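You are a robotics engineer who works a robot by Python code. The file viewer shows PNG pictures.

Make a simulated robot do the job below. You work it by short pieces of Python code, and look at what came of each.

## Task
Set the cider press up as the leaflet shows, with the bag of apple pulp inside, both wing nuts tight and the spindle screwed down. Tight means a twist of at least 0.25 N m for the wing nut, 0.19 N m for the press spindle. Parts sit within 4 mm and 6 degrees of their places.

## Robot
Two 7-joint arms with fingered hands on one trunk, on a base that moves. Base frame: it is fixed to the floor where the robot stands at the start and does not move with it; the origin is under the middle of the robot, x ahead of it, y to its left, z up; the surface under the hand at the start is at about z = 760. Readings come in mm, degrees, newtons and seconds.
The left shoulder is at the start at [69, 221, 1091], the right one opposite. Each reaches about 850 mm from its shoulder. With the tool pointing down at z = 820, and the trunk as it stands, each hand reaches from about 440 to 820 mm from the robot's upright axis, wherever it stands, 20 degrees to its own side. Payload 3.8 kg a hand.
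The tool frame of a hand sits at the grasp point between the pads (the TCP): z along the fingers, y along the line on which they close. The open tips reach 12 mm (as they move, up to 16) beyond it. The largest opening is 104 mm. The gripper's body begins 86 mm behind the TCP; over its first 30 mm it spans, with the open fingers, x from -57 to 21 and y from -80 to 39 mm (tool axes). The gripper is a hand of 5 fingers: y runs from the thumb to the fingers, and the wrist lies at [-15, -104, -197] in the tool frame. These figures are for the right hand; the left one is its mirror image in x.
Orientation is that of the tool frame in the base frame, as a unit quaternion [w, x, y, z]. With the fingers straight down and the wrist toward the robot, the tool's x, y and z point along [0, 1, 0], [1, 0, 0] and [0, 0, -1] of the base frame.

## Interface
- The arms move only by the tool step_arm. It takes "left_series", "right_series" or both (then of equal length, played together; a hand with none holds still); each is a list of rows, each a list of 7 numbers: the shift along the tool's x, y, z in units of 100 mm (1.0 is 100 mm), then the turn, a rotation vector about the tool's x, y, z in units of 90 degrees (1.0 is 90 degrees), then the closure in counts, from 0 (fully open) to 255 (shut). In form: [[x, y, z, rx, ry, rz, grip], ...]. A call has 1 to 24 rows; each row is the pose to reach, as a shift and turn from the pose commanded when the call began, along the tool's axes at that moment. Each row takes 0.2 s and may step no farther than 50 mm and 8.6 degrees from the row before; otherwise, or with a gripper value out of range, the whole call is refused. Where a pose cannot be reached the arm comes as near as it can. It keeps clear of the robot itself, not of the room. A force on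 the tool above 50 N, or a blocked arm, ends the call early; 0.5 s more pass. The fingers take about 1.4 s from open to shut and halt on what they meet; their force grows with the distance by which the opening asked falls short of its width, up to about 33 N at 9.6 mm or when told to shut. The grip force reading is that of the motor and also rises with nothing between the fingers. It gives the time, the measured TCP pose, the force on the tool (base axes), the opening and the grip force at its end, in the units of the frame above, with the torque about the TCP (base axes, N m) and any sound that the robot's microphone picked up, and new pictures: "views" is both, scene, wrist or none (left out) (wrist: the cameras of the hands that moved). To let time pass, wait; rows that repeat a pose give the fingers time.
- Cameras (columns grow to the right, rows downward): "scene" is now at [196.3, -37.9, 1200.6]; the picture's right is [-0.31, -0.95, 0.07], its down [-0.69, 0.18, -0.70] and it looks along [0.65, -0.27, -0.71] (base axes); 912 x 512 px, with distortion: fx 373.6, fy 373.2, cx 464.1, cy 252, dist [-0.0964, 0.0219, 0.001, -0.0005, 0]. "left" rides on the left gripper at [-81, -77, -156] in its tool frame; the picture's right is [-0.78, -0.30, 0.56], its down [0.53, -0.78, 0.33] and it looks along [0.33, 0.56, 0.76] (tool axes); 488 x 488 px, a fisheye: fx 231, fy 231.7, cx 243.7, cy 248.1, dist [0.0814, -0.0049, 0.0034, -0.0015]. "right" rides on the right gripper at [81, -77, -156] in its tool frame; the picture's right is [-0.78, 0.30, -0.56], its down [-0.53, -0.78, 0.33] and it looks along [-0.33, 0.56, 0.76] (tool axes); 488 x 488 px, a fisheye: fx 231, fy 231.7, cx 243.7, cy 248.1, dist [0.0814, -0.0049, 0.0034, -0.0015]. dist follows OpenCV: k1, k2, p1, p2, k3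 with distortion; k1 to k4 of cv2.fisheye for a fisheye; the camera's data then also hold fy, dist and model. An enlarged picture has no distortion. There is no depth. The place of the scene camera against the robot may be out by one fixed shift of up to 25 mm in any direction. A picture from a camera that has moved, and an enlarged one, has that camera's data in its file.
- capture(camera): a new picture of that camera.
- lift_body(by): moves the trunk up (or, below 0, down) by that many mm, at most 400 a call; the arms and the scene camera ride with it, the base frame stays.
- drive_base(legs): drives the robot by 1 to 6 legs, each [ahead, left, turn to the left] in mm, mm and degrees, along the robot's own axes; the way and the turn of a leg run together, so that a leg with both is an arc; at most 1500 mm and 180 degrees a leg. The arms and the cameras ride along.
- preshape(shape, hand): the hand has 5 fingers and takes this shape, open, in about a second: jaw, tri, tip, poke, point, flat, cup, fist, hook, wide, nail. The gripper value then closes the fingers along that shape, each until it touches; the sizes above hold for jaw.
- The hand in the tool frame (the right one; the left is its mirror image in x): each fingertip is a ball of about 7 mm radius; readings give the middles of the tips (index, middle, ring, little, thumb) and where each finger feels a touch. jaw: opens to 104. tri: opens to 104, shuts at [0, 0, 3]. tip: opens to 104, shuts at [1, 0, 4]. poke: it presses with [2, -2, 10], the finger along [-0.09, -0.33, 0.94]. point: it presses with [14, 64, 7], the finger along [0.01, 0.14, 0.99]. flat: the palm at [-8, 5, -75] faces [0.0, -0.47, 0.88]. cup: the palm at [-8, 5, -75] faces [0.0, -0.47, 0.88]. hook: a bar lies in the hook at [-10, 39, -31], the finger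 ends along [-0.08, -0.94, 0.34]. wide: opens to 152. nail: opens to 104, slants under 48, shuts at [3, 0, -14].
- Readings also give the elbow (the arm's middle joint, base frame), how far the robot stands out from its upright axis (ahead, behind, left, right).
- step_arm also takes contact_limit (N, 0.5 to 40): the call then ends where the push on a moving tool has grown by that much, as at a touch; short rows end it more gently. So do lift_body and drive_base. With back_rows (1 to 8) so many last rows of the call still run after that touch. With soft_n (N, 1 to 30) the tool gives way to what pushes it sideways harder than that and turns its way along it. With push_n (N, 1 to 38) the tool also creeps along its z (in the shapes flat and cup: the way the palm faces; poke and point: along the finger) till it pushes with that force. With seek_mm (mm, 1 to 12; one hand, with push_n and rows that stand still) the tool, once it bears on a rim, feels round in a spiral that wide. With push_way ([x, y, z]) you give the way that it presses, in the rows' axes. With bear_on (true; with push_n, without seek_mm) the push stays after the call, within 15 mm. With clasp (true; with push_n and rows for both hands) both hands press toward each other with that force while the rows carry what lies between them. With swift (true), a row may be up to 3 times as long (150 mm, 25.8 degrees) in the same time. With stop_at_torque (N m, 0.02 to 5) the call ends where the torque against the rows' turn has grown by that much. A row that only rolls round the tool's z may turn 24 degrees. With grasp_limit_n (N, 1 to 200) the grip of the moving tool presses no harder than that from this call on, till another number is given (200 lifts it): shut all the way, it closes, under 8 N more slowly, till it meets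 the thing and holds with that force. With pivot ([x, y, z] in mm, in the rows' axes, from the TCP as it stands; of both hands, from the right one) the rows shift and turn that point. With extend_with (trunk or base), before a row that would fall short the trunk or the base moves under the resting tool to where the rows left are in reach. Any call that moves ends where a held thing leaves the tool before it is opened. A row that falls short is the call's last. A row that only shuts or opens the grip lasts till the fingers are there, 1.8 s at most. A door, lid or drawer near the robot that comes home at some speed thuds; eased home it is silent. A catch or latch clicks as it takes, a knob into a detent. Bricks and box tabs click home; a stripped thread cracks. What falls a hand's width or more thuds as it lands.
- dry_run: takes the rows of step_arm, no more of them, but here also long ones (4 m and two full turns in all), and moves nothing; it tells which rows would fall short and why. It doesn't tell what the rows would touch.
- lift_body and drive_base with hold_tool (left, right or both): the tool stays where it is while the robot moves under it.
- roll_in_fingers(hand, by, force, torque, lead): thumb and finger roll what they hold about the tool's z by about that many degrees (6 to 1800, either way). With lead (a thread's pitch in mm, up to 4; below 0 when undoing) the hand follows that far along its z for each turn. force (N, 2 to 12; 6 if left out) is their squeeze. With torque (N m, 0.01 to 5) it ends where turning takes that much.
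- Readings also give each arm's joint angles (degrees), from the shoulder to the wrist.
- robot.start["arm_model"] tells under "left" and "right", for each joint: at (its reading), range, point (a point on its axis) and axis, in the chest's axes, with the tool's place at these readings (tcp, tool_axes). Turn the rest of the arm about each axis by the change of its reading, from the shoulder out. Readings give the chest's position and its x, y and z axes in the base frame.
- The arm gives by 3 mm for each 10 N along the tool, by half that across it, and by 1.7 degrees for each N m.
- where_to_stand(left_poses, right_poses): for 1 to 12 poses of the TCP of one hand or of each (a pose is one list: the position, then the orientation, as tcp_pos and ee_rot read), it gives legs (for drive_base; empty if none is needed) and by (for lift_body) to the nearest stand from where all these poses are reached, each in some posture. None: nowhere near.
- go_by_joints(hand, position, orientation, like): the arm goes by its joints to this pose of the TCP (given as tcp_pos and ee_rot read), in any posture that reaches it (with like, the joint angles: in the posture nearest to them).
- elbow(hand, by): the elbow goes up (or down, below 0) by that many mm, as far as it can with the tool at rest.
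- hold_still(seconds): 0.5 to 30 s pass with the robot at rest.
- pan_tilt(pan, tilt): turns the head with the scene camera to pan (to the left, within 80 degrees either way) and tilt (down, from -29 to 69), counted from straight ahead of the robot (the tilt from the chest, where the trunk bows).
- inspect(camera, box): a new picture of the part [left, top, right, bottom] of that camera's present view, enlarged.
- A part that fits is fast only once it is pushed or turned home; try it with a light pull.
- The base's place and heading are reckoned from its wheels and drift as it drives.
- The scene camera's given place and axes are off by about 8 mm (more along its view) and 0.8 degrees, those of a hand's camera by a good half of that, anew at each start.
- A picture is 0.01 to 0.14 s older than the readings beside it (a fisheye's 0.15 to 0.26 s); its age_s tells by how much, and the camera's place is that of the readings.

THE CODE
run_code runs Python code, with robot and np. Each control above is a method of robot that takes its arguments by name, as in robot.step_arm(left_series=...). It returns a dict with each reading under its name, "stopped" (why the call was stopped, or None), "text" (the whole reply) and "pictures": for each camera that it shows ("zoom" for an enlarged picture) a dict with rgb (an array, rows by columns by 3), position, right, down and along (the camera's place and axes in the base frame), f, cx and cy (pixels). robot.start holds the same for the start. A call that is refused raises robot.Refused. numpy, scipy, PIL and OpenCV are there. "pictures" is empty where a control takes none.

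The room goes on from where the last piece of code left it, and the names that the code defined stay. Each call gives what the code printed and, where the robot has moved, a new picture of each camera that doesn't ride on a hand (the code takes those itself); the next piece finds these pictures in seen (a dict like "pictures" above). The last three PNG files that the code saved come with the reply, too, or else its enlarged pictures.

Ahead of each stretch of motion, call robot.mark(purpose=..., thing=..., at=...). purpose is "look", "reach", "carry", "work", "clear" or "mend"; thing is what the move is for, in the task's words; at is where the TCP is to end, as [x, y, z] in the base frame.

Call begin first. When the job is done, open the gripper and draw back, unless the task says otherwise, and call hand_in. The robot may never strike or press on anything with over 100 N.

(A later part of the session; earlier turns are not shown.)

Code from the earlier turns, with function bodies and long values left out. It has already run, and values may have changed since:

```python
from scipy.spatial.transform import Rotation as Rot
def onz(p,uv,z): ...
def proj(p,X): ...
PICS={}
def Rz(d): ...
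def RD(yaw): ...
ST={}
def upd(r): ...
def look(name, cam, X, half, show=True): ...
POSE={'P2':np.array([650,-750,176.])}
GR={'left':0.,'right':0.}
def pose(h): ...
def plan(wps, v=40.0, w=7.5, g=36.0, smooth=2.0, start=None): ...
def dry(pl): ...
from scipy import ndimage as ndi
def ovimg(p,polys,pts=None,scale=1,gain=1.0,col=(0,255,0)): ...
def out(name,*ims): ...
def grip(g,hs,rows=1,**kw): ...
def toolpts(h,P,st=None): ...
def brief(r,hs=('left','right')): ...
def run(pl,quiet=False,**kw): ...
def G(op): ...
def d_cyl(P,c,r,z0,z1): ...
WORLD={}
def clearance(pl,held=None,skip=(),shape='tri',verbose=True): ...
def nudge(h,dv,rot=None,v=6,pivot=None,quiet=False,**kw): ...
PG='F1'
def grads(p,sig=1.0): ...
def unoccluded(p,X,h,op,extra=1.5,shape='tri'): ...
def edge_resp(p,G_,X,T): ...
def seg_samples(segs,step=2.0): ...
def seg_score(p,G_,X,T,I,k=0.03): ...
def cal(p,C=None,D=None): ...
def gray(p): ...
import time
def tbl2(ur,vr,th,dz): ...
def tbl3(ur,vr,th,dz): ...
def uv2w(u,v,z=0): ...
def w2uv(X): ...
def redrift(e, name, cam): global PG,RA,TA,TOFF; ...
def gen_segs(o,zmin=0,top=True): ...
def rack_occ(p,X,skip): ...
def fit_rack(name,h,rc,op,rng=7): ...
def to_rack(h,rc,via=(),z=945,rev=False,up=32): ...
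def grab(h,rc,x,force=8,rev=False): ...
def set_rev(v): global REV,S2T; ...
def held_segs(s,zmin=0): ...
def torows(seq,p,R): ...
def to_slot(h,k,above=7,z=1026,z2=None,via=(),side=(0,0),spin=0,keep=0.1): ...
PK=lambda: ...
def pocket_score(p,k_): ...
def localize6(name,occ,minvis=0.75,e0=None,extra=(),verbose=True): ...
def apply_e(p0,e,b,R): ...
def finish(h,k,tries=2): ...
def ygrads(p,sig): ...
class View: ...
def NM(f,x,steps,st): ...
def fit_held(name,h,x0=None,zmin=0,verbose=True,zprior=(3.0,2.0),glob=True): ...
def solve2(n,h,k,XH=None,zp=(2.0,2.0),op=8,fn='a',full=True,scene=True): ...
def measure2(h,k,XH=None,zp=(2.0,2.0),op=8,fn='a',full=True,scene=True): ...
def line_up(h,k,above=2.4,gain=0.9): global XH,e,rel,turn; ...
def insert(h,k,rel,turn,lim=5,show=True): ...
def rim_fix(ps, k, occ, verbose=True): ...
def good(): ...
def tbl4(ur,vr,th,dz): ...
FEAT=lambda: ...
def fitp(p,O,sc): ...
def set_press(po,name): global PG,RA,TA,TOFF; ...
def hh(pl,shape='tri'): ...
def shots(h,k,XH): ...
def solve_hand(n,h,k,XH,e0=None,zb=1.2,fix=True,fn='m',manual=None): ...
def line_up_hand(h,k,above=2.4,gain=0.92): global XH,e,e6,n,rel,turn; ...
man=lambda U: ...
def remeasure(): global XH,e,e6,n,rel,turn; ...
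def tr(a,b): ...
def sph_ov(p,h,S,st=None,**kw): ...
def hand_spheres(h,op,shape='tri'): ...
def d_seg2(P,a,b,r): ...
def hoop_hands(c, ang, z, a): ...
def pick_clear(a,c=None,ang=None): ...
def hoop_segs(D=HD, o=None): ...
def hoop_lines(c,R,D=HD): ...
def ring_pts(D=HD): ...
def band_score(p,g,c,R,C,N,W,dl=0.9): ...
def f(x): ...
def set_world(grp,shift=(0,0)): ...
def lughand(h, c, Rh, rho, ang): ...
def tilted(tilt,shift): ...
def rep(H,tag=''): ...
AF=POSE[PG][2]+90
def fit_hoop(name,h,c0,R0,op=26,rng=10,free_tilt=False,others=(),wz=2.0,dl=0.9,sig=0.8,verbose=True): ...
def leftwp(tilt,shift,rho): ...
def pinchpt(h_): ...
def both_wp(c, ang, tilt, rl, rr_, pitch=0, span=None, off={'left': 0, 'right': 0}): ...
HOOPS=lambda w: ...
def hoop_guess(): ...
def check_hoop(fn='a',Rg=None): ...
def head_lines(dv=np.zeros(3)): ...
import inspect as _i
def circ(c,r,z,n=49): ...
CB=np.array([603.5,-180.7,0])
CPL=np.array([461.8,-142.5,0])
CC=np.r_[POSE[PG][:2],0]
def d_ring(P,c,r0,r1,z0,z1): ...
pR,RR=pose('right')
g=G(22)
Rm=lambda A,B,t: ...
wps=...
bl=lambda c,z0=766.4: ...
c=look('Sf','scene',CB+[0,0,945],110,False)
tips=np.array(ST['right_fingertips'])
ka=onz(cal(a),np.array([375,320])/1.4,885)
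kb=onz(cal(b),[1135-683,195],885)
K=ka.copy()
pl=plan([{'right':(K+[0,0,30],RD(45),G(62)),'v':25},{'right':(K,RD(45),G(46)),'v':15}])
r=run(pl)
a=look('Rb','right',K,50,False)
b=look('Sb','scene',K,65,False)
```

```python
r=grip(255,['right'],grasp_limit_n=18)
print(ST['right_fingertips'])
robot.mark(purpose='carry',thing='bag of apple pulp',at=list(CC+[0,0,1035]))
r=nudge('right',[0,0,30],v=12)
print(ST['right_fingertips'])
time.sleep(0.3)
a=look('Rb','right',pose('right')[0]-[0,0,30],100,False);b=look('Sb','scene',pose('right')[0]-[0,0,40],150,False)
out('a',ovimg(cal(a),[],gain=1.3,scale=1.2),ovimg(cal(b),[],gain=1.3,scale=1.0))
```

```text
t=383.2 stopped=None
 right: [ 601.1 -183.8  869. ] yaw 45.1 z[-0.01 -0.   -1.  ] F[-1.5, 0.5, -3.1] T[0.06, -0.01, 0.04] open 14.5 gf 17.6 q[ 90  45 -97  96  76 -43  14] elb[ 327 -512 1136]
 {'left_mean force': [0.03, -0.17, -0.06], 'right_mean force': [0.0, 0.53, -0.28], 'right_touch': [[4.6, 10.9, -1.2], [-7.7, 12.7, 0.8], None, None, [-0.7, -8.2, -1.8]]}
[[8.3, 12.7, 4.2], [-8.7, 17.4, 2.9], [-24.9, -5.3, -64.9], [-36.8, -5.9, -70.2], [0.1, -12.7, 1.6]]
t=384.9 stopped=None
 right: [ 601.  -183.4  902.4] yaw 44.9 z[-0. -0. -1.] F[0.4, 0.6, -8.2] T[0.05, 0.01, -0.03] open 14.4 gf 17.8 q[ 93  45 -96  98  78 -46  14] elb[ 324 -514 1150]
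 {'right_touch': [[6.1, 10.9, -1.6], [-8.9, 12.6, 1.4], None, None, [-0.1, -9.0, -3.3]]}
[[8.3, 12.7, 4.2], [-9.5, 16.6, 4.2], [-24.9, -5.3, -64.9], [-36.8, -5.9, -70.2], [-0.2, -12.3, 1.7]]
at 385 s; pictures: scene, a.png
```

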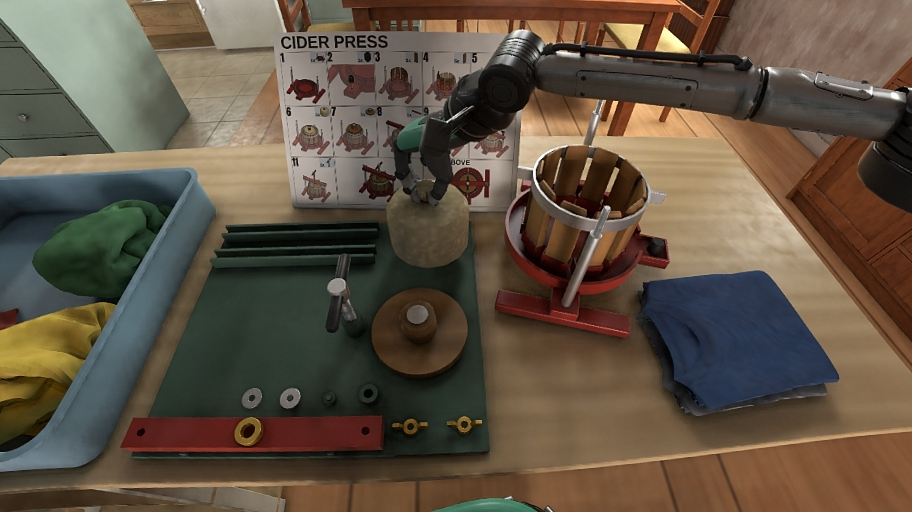

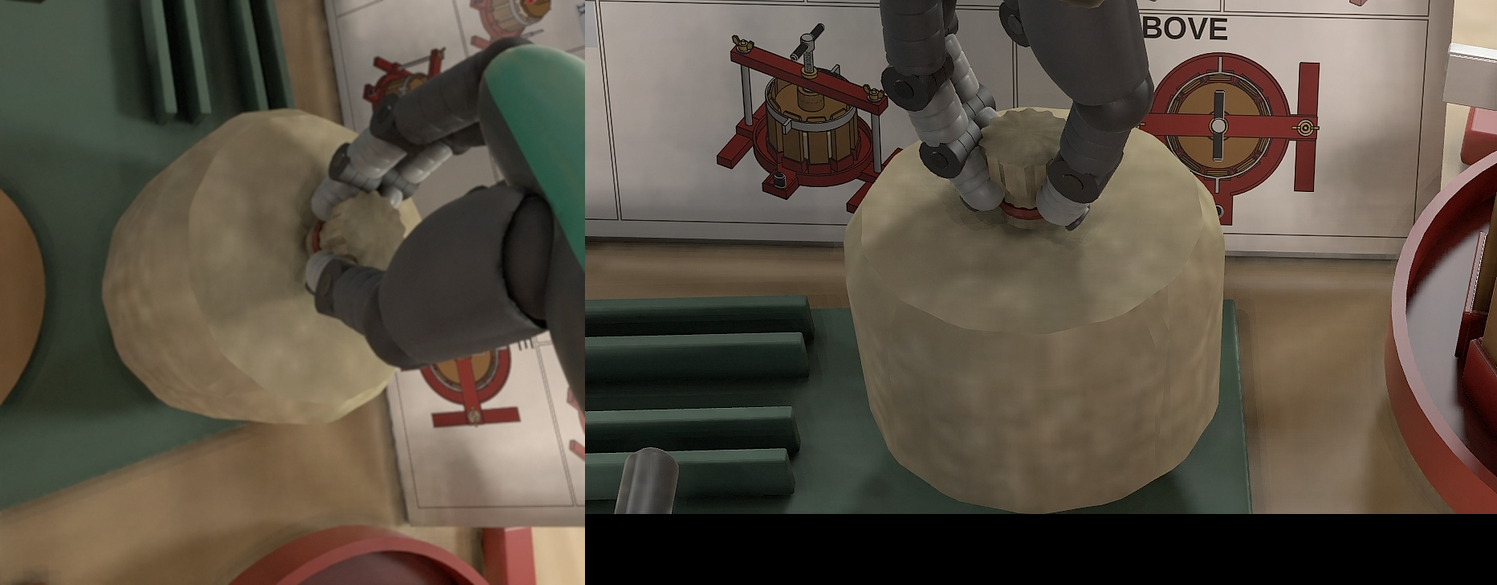

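```python
p,R=pose('right');off=RD(45)@[0,1.5,0]
T=CC+[0,0,1046]-off
pl=plan([{'right':(p+[-3,-15,110],RD(45),None),'v':28},{'right':(np.array([594,-250,1055.]),RD(45),None),'v':28},{'right':(T+[6,45,9],RD(45),None),'v':32},{'right':(T,RD(45),None),'v':20}],smooth=2)
t_=np.linspace(0,2*np.pi,12,endpoint=False);BS=np.array([(52*np.cos(t),52*np.sin(t),z,11) for t in t_ for z in(92,30)])
clearance(pl,held=(15,BS),skip=('bag',));dry(pl)
r=run(pl)
time.sleep(0.5)
a=look('Rb','right',CC+[0,0,940],120,False);b=look('Sb','scene',CC+[0,0,970],190,False)
cg=pose('right')[0]+off;zb=cg[2]-102.6
BL=lambda c,z0:[circ(c,55,z0+84),circ(c,62,z0+76),circ(c,62,z0+8),circ(c,55,z0)]
out('a',ovimg(cal(a),BL(cg,zb)+hoop_lines(np.r_[CC[:2],922],Rz(AF)),gain=1.3,scale=1.5),ovimg(cal(b),BL(cg,zb)+hoop_lines(np.r_[CC[:2],922],Rz(AF)),gain=1.3,scale=1.2))
```

```text
clear: r-placed 19@14[26 45 92] | r-plate 29@1[ 45 -26  92] | r-leaflet 58@1[-45  26  92] | r-postL 59@12[ 45 -26  92] | r-tray 60@2[-26 -45  92]
15 rows; every row is in reach
right fingertips at the last pose, as now bent (base frame): [[572.0, -401.0, 1041.0], [587.0, -410.0, 1041.0], [583.0, -436.0, 1110.0], [591.0, -446.0, 1115.0], [560.0, -424.0, 1043.0]]
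t=388.3 stopped=None
 right: [ 568.9 -416.3 1045.2] yaw 44.8 z[ 0.  0. -1.] F[-0.2, 0.4, -8.7] T[0.01, 0.0, 0.03] open 14.7 gf 18.2 q[ 98  76 -80  99 105 -66 -21] elb[ 201 -611 1178]
 {'right_touch': [[7.1, 9.0, -2.9], [-8.6, 12.8, 0.5], None, None, [-0.1, -8.1, -2.1]]}
at 388 s; pictures: scene, a.png
```

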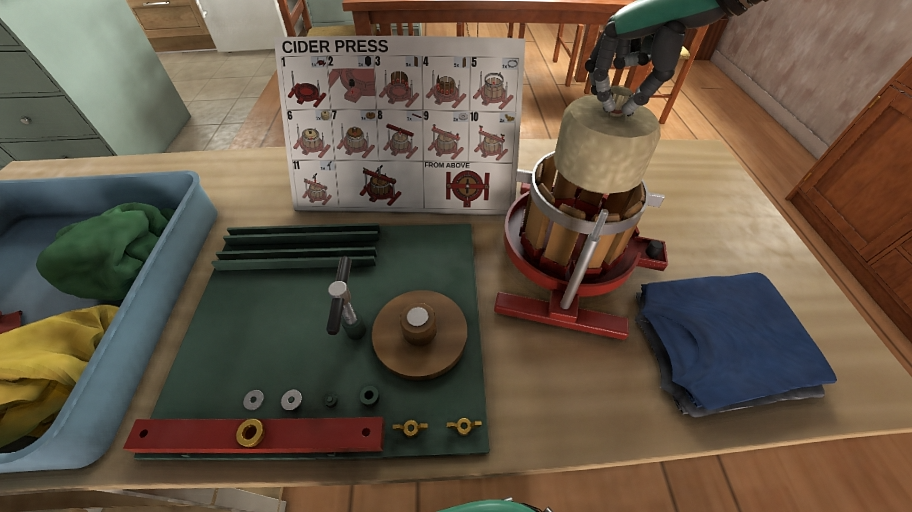

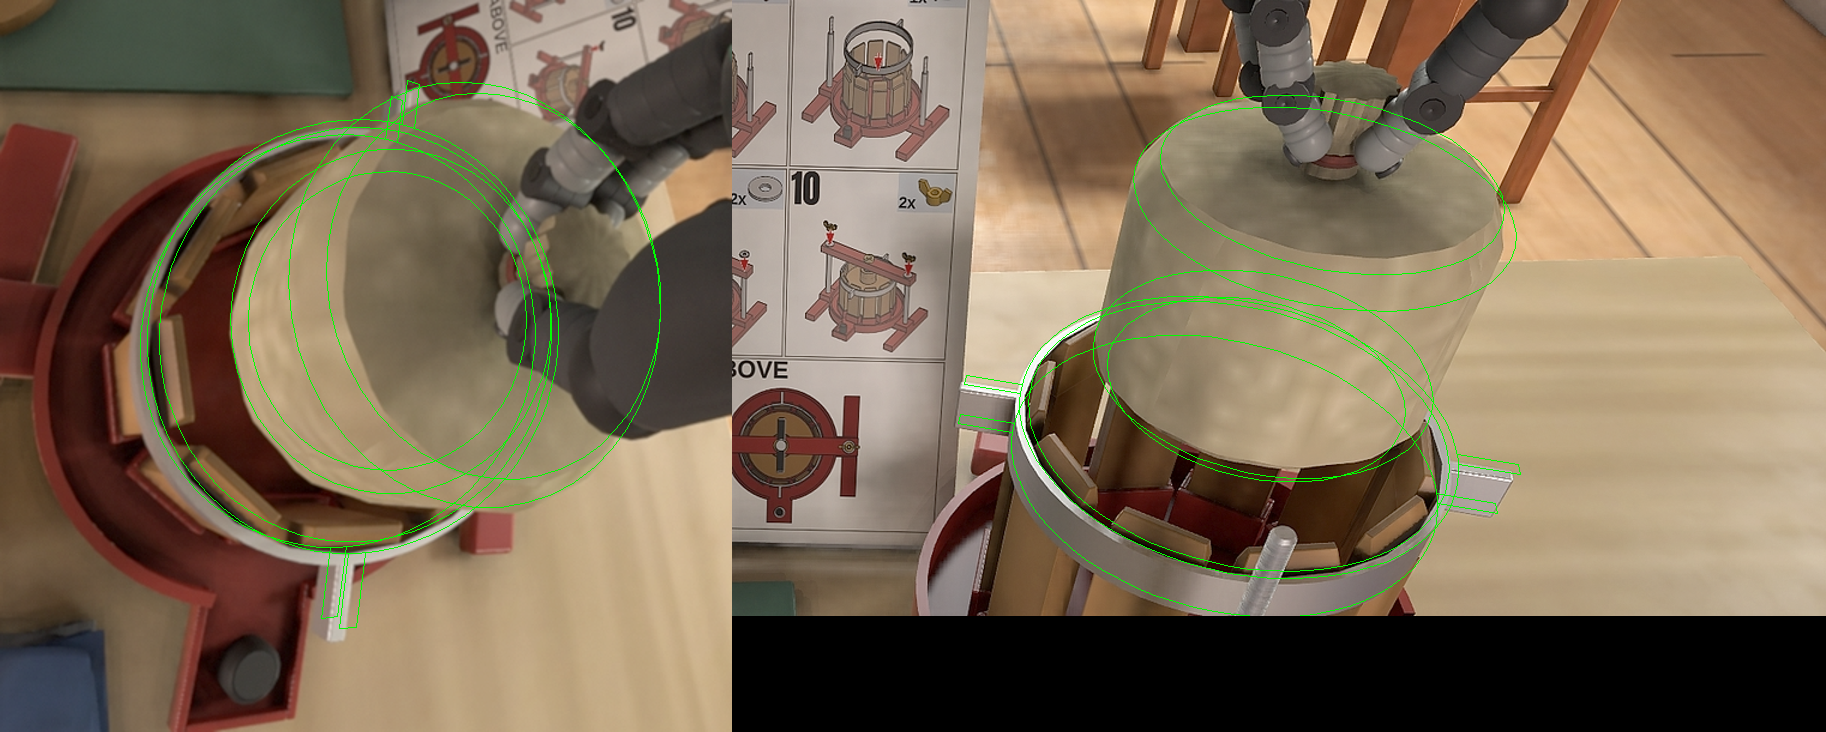

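```python
def fit_ring(name,c0,z=None,rng=8,occ=None,verbose=True):
    p=cal(PICS[name]);g=ndi.gaussian_filter(gray(p),0.8);C,N,W=ring_pts();R0=Rz(AF);X=c0+C@R0.T;uv=proj(p,X);H_,W_=g.shape
    ok=(uv[:,0]>10)&(uv[:,0]<W_-10)&(uv[:,1]>10)&(uv[:,1]<H_-10)
    if occ is not None: ok&=occ(p,X)
    C,N,W=C[ok],N[ok],W[ok]
    f=lambda x,dl:-band_score(p,g,c0+np.r_[x[:2],x[2] if z is None else 0],R0,C,N,W,dl)+0.002*(x[2]/3)**2
    gr=np.arange(-rng,rng+.1,1.);L=sorted([(f(np.array([a,b,0.]),1.4),a,b) for a in gr for b in gr]);res=[]
    for l in L[:3]:
        x=np.array([*l[1:],0.])
        for dl,st_ in((1.4,1.),(0.9,0.4)): s=NM(lambda x:f(x,dl),x,[1,1,2],st_);x=s.x
        res.append((s.fun,x))
    f_,x=min(res,key=lambda a:a[0])
    if z is not None: x[2]=0
    if verbose: print(name,'ring',np.round(x,1),'score %.2f'%-f_,len(C))
    return c0+x
def occ_f(fun,m=3):
    def o(p,X):
        t=np.linspace(0.02,1,60)[:,None,None];P=X[None]*(1-t)+p['position']*t
        return fun(P.reshape(-1,3)).reshape(60,-1).min(0)>m
    return o
H0=np.r_[CC[:2],922.]
ob=occ_f(lambda P:d_cyl(P,cg,64,zb,zb+84))
for z_ in(None,0):
    hr=fit_ring('Rb',H0,z_,occ=ob);hs_=fit_ring('Sb',H0,z_,occ=ob)
cg2=cg+[0,-2,0]
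out('a',ovimg(cal(a),BL(cg2,zb+3)[1:3]+hoop_lines(hr,Rz(AF))[:2],gain=1.3,scale=1.5),ovimg(cal(b),BL(cg2,zb+3)[1:3]+hoop_lines(hs_,Rz(AF))[:2],gain=1.3,scale=1.2))
```

```text
Rb ring [-4.1 -2.1 -3.3] score 0.71 52
Sb ring [ 0.9  1.3 -3. ] score 0.55 74
Rb ring [-4.5 -1.9  0. ] score 0.63 52
Sb ring [-2.1  3.4  0. ] score 0.50 74
at 388 s; pictures: a.png
```

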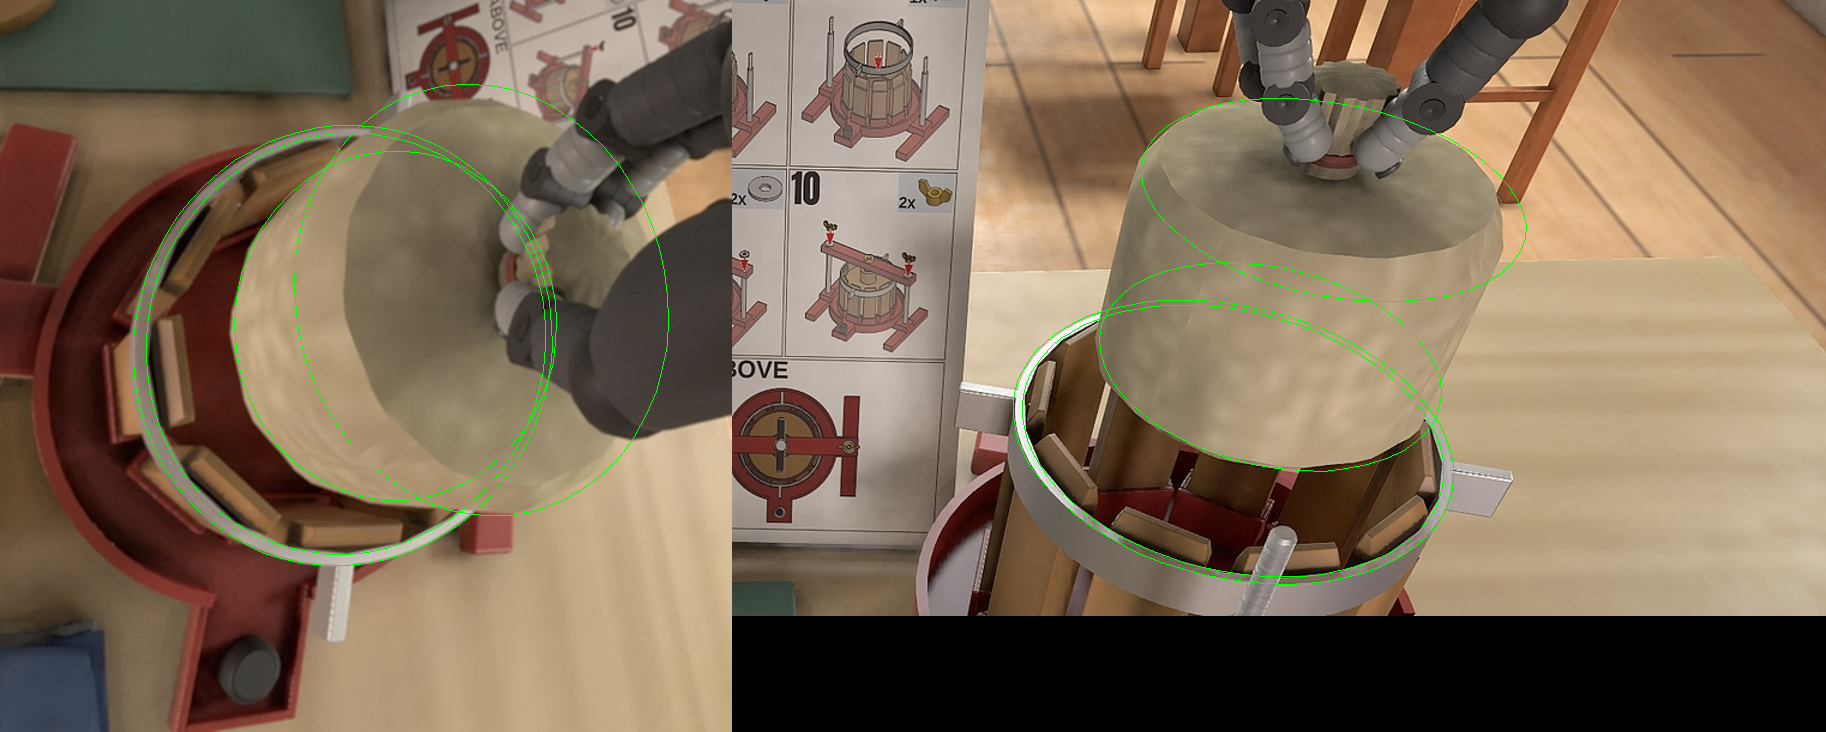

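```python
p,R=pose('right')
robot.mark(purpose='carry',thing='bag of apple pulp',at=[567,-416,903])
r=run(plan([{'right':(p+[-2,0.3,-10],RD(45),None)},{'right':(p+[-2,0.3,-36],RD(45),None)}],v=6,smooth=1),contact_limit=3)
if not r['stopped']:
    r=run(plan([{'right':(p+[-2,0.3,-128],RD(45),None)}],v=16,smooth=2))
time.sleep(0.4)
a=look('Rb','right',CC+[0,0,915],110,False);b=look('Sb','scene',CC+[0,0,915],130,False)
cg=pose('right')[0]+off+[0,-2,0];zb=cg[2]-102.6
oh=lambda p,X:unoccluded(p,X,'right',15,4,'tri')
hr=fit_ring('Rb',H0-[0,0,3],None,occ=oh);hs_=fit_ring('Sb',H0-[0,0,3],None,occ=oh)
KL=lambda c,z0:[circ(c,14.2,z0+118.6),circ(c,11,z0+93.6),circ(c,53,z0+84)]
out('a',ovimg(cal(a),KL(hr,zb)+hoop_lines(hr,Rz(AF))[:2],gain=1.4,scale=1.5),ovimg(cal(b),KL(hs_,zb)+hoop_lines(hs_,Rz(AF))[:2],gain=1.4,scale=1.2))
```

```text
t=390.4 stopped=None
 right: [ 566.7 -415.2 1007.9] yaw 44.8 z[ 0.  0. -1.] F[0.2, -0.4, -8.4] T[0.0, -0.02, 0.01] open 14.2 gf 17.7 q[ 94  77 -81 101 104 -62 -22] elb[ 194 -611 1171]
 {'right_touch': [[5.9, 10.0, -1.2], [-9.1, 12.7, 0.7], None, None, [-1.6, -8.2, -2.2]]}
t=392.5 stopped=None
 right: [ 567.8 -416.2  917.8] yaw 45.3 z[ 0.01 -0.   -1.  ] F[0.0, 0.3, -7.9] T[0.0, -0.02, 0.03] open 13.8 gf 18.1 q[ 87  77 -88 100 102 -49 -27] elb[ 197 -610 1154]
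 {'right_touch': [[5.5, 9.0, -1.5], [-8.0, 12.4, 2.1], None, None, [-0.5, -8.1, -3.0]]}
Rb ring [-2.9 -0.  -2.1] score 0.67 78
Sb ring [0.6 1.3 0.4] score 0.58 86
at 392 s; pictures: scene, a.png
```

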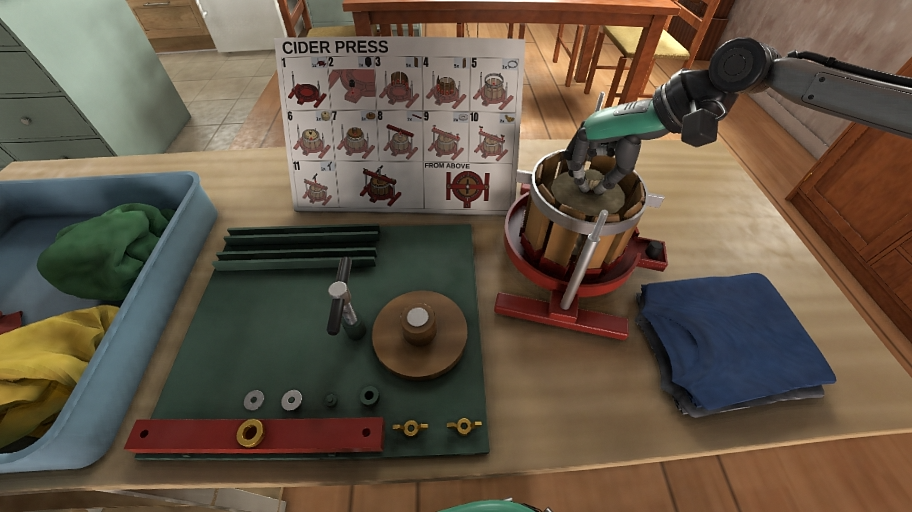

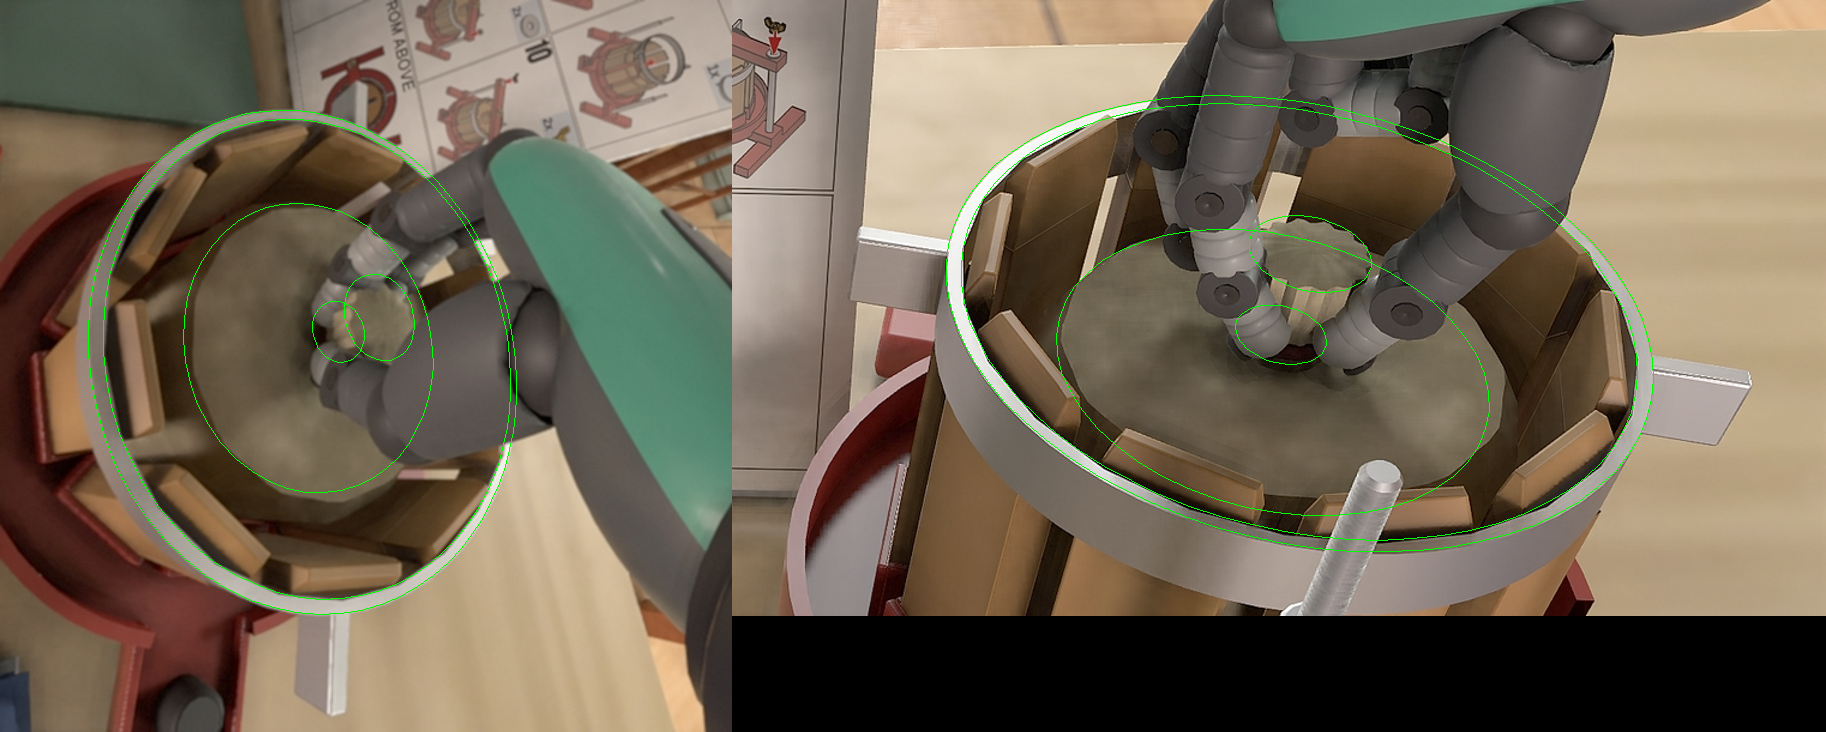

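```python
p,R=pose('right')
r=run(plan([{'right':(p+[0.5,1.6,-5],RD(45),None)},{'right':(p+[0.5,1.6,-24],RD(45),None)}],v=4,smooth=1),contact_limit=6)
time.sleep(0.4)
def center_chk(Lf,op=15,shape='tri',dz=0):
    a=look('Rb','right',CC+[0,0,915],110,False);b=look('Sb','scene',CC+[0,0,915],130,False)
    oh=lambda p,X:unoccluded(p,X,'right',op,4,shape)
    hr=fit_ring('Rb',H0-[0,0,3],None,occ=oh);hs_=fit_ring('Sb',H0-[0,0,3],None,occ=oh)
    out('a',ovimg(cal(a),Lf(hr)+hoop_lines(hr,Rz(AF))[:2],gain=1.4,scale=1.5),ovimg(cal(b),Lf(hs_)+hoop_lines(hs_,Rz(AF))[:2],gain=1.4,scale=1.2));return hr,hs_
zb=pose('right')[0][2]-102.6;print(zb)
center_chk(lambda c:KL(c,zb))
```

```text
t=394.6 stopped=stopped in row 8 (right hand): the force on the tool changed by as much as was asked; the commanded pose now lies on the row's line, as far along as the tool got
 right: [ 567.2 -414.8  899.2] yaw 45.1 z[-0.01  0.   -1.  ] F[0.5, 0.9, -7.0] T[0.04, -0.02, 0.04] open 14.2 gf 18.3 q[ 85  76 -88  99 102 -47 -27] elb[ 197 -610 1151]
 {'right_touch': [[7.3, 9.3, -4.4], [-8.7, 12.4, 1.2], None, None, [-1.3, -7.5, -4.2]]}
796.6
Rb ring [-1.5 -0.4  0.8] score 0.65 78
Sb ring [0.3 1.5 0.7] score 0.57 86
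at 395 s; pictures: scene, a.png
```

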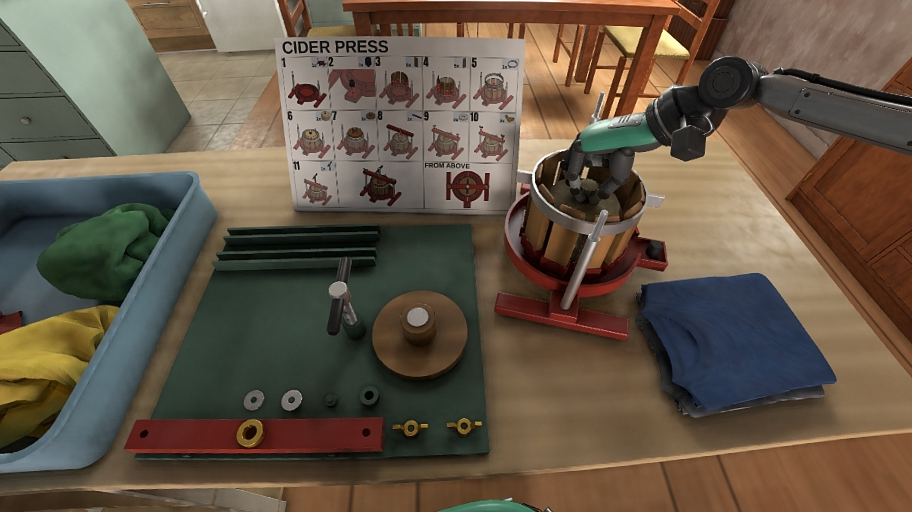

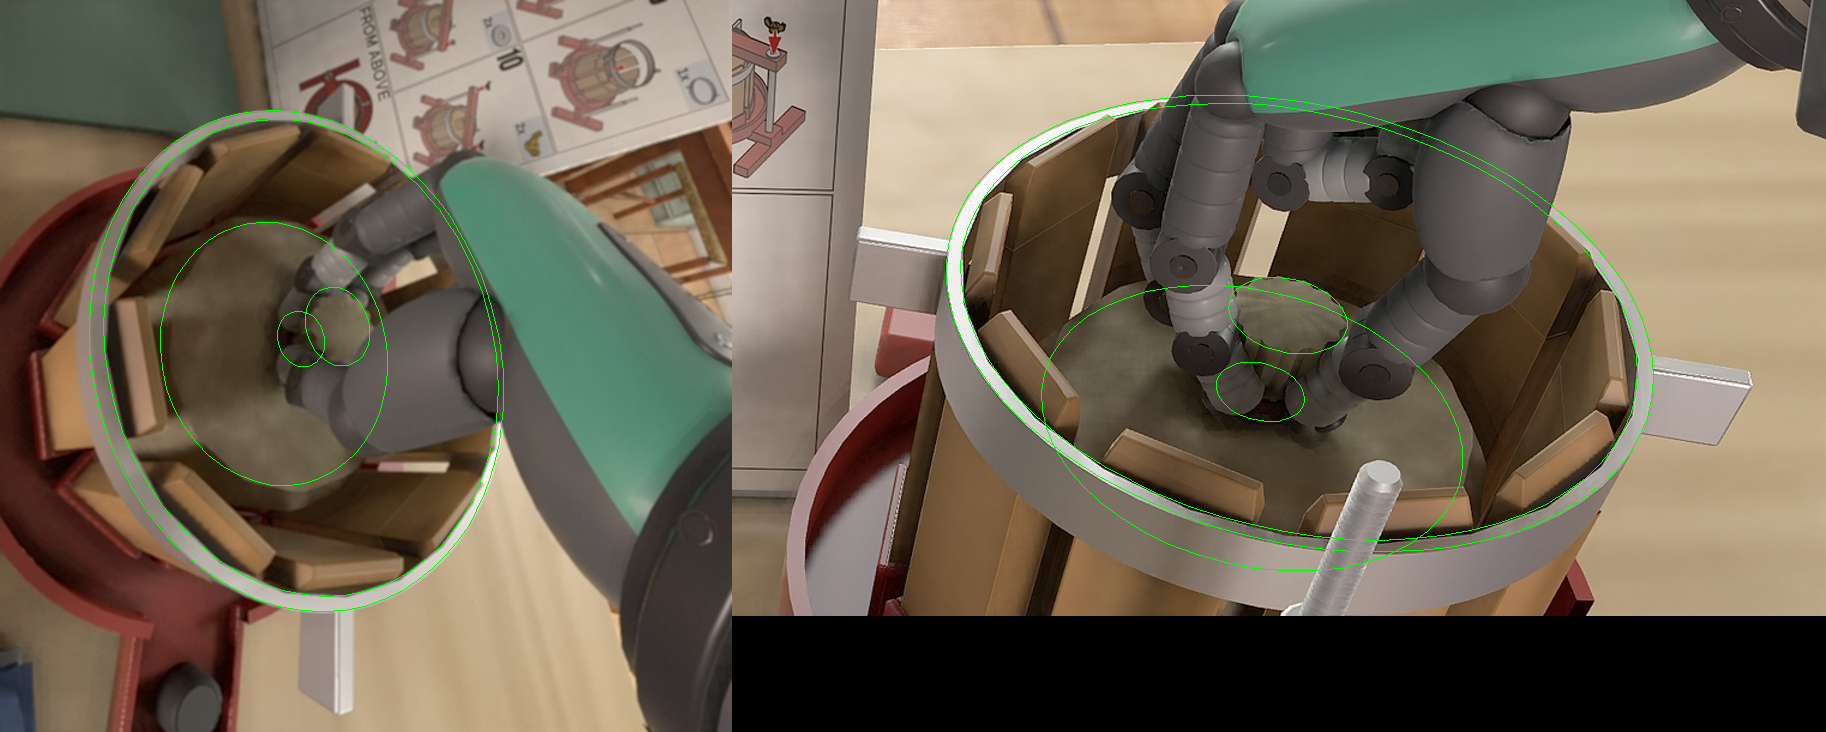

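```python
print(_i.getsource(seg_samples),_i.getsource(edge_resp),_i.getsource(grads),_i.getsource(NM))
b=look('plate','scene',CPL+[0,0,790],135,False)
out('a',ovimg(cal(b),[circ(CPL,12,822.7),circ(CPL,24,820),circ(CPL,67.3,782),circ(CPL,67.3,766.4),circ(CPL,23,782)],gain=1.5,scale=1.6))
```

```text
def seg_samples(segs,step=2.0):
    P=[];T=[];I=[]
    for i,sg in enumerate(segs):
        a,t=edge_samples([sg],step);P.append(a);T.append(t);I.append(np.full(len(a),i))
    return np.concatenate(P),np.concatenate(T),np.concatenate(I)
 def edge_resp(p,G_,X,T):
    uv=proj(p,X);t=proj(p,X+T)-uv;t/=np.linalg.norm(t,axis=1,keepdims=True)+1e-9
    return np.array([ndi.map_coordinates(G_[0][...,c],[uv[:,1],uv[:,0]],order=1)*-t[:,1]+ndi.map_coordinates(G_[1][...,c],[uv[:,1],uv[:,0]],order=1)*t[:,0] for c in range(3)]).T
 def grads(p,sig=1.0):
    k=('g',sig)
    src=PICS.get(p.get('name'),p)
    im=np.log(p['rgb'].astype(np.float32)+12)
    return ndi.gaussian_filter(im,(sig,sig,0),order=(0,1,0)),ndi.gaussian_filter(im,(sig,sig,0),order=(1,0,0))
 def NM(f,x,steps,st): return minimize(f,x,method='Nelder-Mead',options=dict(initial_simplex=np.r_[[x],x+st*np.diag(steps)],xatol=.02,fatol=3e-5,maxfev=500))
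at 395 s; pictures: a.png
```

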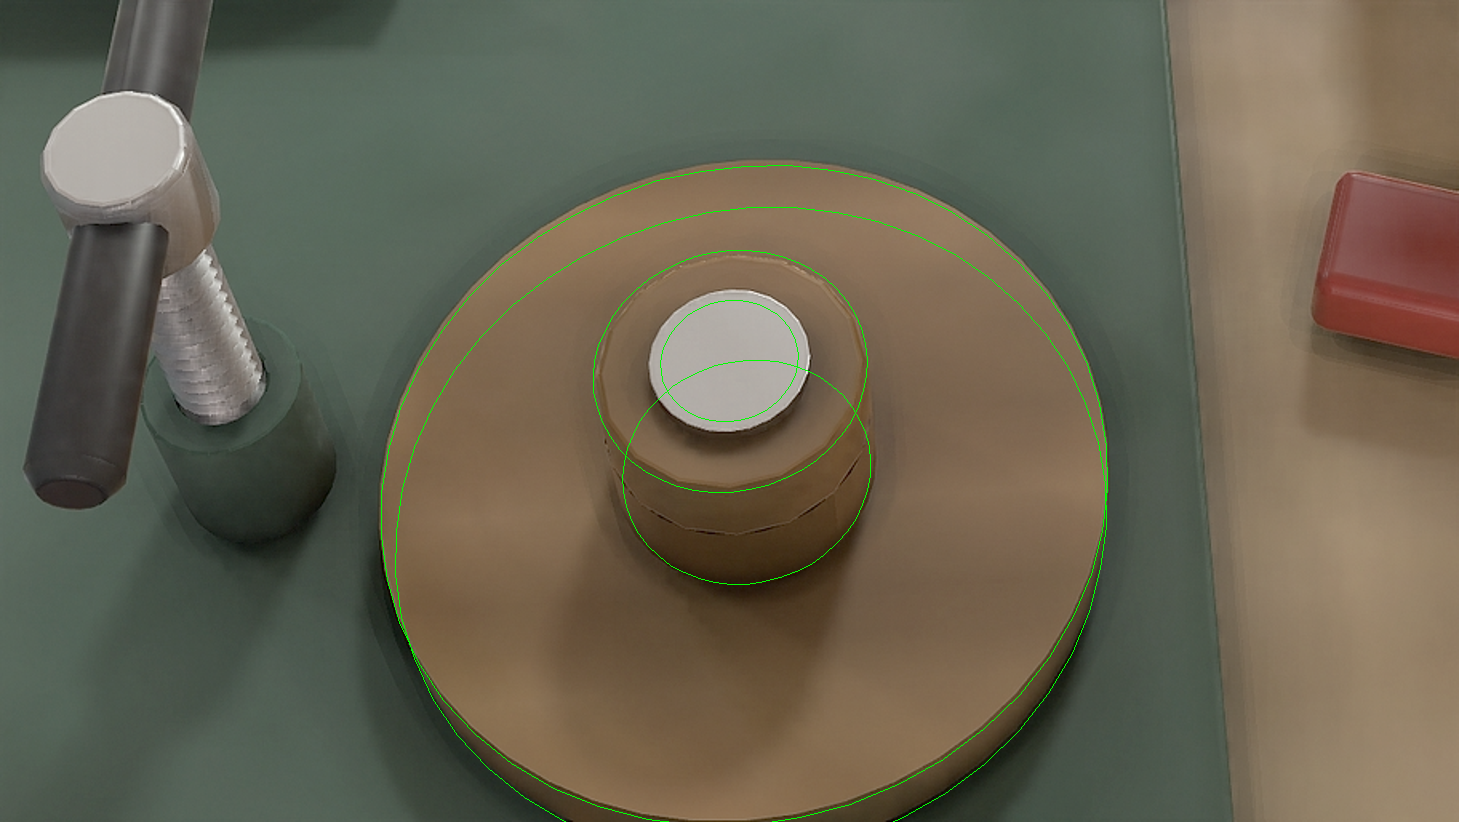

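```python
p,R=pose('right')
r=run(plan([{'right':(p+[0,0,-3],RD(45),None)}],v=3,smooth=1))
robot.mark(purpose='clear',thing='bag of apple pulp',at=list(p+[0,0,90]))
r=grip(G(44),['right'])
p,R=pose('right');YP=65
pl=plan([{'right':(p+[0,0,45],RD(45),G(44)),'v':25},{'right':(p+[0,40,85],RD(48),G(50))},{'right':(np.array([520,-230,960.]),RD(58),G(70))},{'right':(CPL+[0,0,865],RD(YP),G(74))}])
clearance(pl,skip=('bag',));dry(pl)
robot.mark(purpose='reach',thing='pressing plate',at=list(CPL+[0,0,865]))
r=run(pl)
WORLD.pop('bag')
time.sleep(0.4)
PL=lambda c,z0=766.4:[circ(c,14,z0+56.1),circ(c,24,z0+53.6),circ(c,67.3,z0+16.5),circ(c,67.3,z0)]
a=look('Rb','right',CPL+[0,0,800],85,False);b=look('Sb','scene',CC+[0,0,915],130,False)
hs_=fit_ring('Sb',H0-[0,0,3],None)
out('a',ovimg(cal(a),PL(CPL),gain=1.4,scale=1.5),ovimg(cal(b),KL(hs_,796)+hoop_lines(hs_,Rz(AF))[:2],gain=1.4,scale=1.2))
```

```text
t=395.3 stopped=None
 right: [ 567.1 -415.7  899.1] yaw 44.8 z[ 0.  0. -1.] F[-2.3, 0.5, -3.3] T[0.05, -0.04, 0.03] open 14.2 gf 17.6 q[ 85  76 -88  99 102 -47 -27] elb[ 197 -610 1151]
 {'right_touch': [[5.9, 9.3, -3.7], [-8.4, 11.9, 1.1], None, None, [-0.6, -8.3, -4.0]]}
t=398.0 stopped=None
 right: [ 567.6 -414.4  899.3] yaw 44.8 z[-0. -0. -1.] F[-0.9, 0.2, -0.5] T[-0.01, 0.0, -0.01] open 43.7 gf 0.0 q[ 84  76 -88  99 102 -47 -27] elb[ 197 -610 1151]
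 {'left_mean force': [0.12, -0.13, 0.22], 'right_mean force': [-0.38, -0.24, -1.82]}
clear: r-placed 19@1[  2 -37 -27] | r-spindle 23@13[  9  50 -13] | r-plate 36@13[  1 -44   3] | r-postL 53@7[  2 -44 -27] | r-tray 67@1[  1 -29   3]
13 rows; every row is in reach
right fingertips at the last pose, as now bent (base frame): [[466.0, -113.0, 858.0], [482.0, -120.0, 858.0], [481.0, -160.0, 918.0], [490.0, -166.0, 925.0], [449.0, -170.0, 859.0]]
t=401.7 stopped=None
 right: [ 462.4 -142.7  862.5] yaw 65.0 z[ 0. -0. -1.] F[0.5, 1.0, 0.2] T[-0.02, 0.02, 0.02] open 75.6 gf 0.0 q[ 82  51 -94 118  69 -45   8] elb[ 298 -536 1118]
Sb ring [0.4 2.3 0.2] score 0.28 106
at 402 s; pictures: scene, a.png
```

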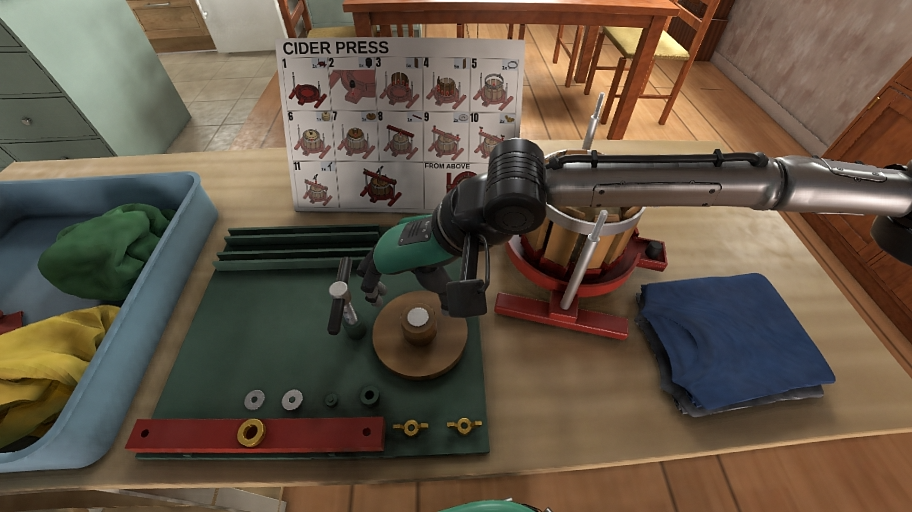

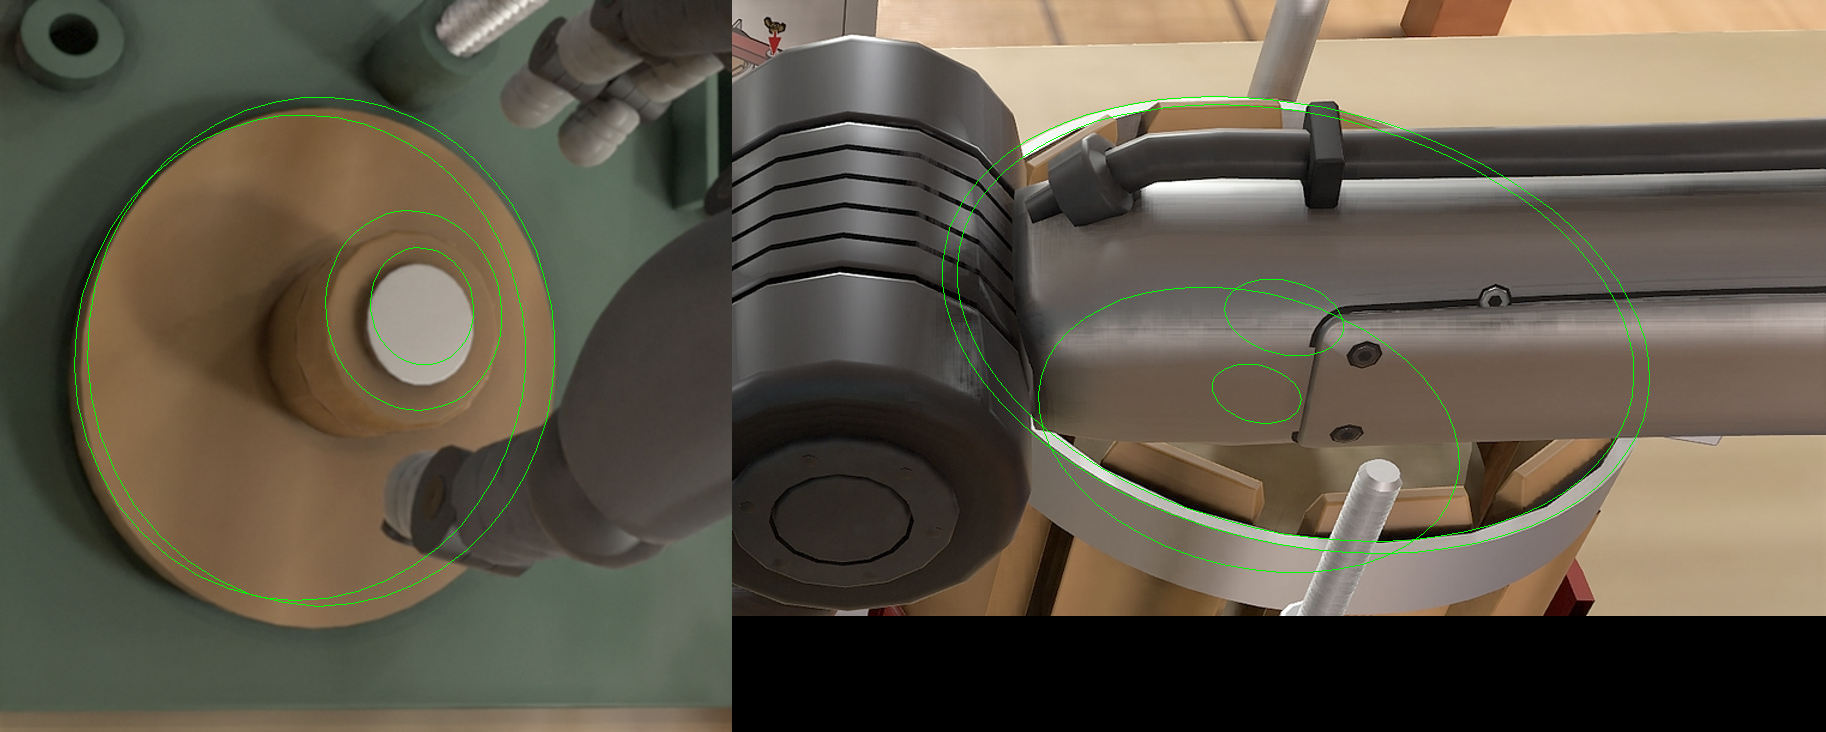

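```python
def fit_circ(name,c0,CI,R0=np.eye(3),occ=None,rng=7,tilt=False,zs=(-4,0,4),wz=6.,sig=1.0,verbose=True,step=1.):
    # CI: (r,dz,kind) ; kind 'all' or 'near' (side facing the camera) or 'far'
    p=cal(PICS[name]);Gs=[grads(p,2.2*sig),grads(p,sig)];P=[];T=[];I=[]
    for i,(r_,dz,kind) in enumerate(CI):
        t=np.linspace(0,2*np.pi,max(24,int(r_*2)),endpoint=False);U=np.c_[np.cos(t),np.sin(t),0*t];X=c0+(r_*U+[0,0,dz])@R0.T
        v=p['position']-X;f_=((U@R0.T)*v).sum(1)/np.linalg.norm(v,axis=1);uv=proj(p,X);H_,W_=p['rgb'].shape[:2]
        ok=(uv[:,0]>8)&(uv[:,0]<W_-8)&(uv[:,1]>8)&(uv[:,1]<H_-8)
        if kind=='near': ok&=f_>0.05
        if kind=='far': ok&=f_<-0.05
        if occ is not None: ok&=occ(p,X)
        P.append((r_*U+[0,0,dz])[ok]);T.append(np.c_[-np.sin(t),np.cos(t),0*t][ok]);I.append(np.full(ok.sum(),i))
    P,T,I=map(np.concatenate,(P,T,I))
    ps=lambda x:(c0+x[:3],Rot.from_rotvec(np.radians([x[3],x[4],0])).as_matrix()@R0 if tilt else R0)
    def f(x,k):
        c,R=ps(x);return -seg_score(p,Gs[k],c+P@R.T,T@R.T,I,k=0.03 if k else 0.015)+0.01*(x[2]/wz)**2+(0.002*(x[3]**2+x[4]**2)/4 if tilt else 0)
    gr=np.arange(-rng,rng+.1,step);e=[0.,0.] if tilt else [];L=sorted([(f(np.array([a,b,z]+e),0),a,b,z) for a in gr for b in gr for z in zs]);res=[]
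    for l in L[:3]:
        x=np.array(list(l[1:])+e,float)
        for k,st_ in((0,1.),(1,0.4)): s=NM(lambda x:f(x,k),x,[1,1,2]+[1.5,1.5][:len(e)],st_);x=s.x
        res.append((s.fun,x))
    f_,x=min(res,key=lambda a:a[0])
    if verbose: print(name,'fit',np.round(x,1),'->',np.round(c0+x[:3],1),'score %.2f'%-f_,np.bincount(I))
    return ps(x)
PCI=[(14,0,'all'),(67.3,-39.6,'far'),(67.3,-56.1,'near')]
oh=lambda op,shape='tri':(lambda p,X:unoccluded(p,X,'right',op,4,shape))
c,_=fit_circ('Rb',CPL+[0,0,822.5],PCI,occ=oh(75))
out('a',ovimg(cal(a),PL(c,c[2]-56.1),gain=1.4,scale=1.8))
```

```text
Rb fit [-1.1 -4.2  1.1] -> [ 460.7 -146.7  823.6] score 0.86 [28 67 33]
at 402 s; pictures: a.png
```

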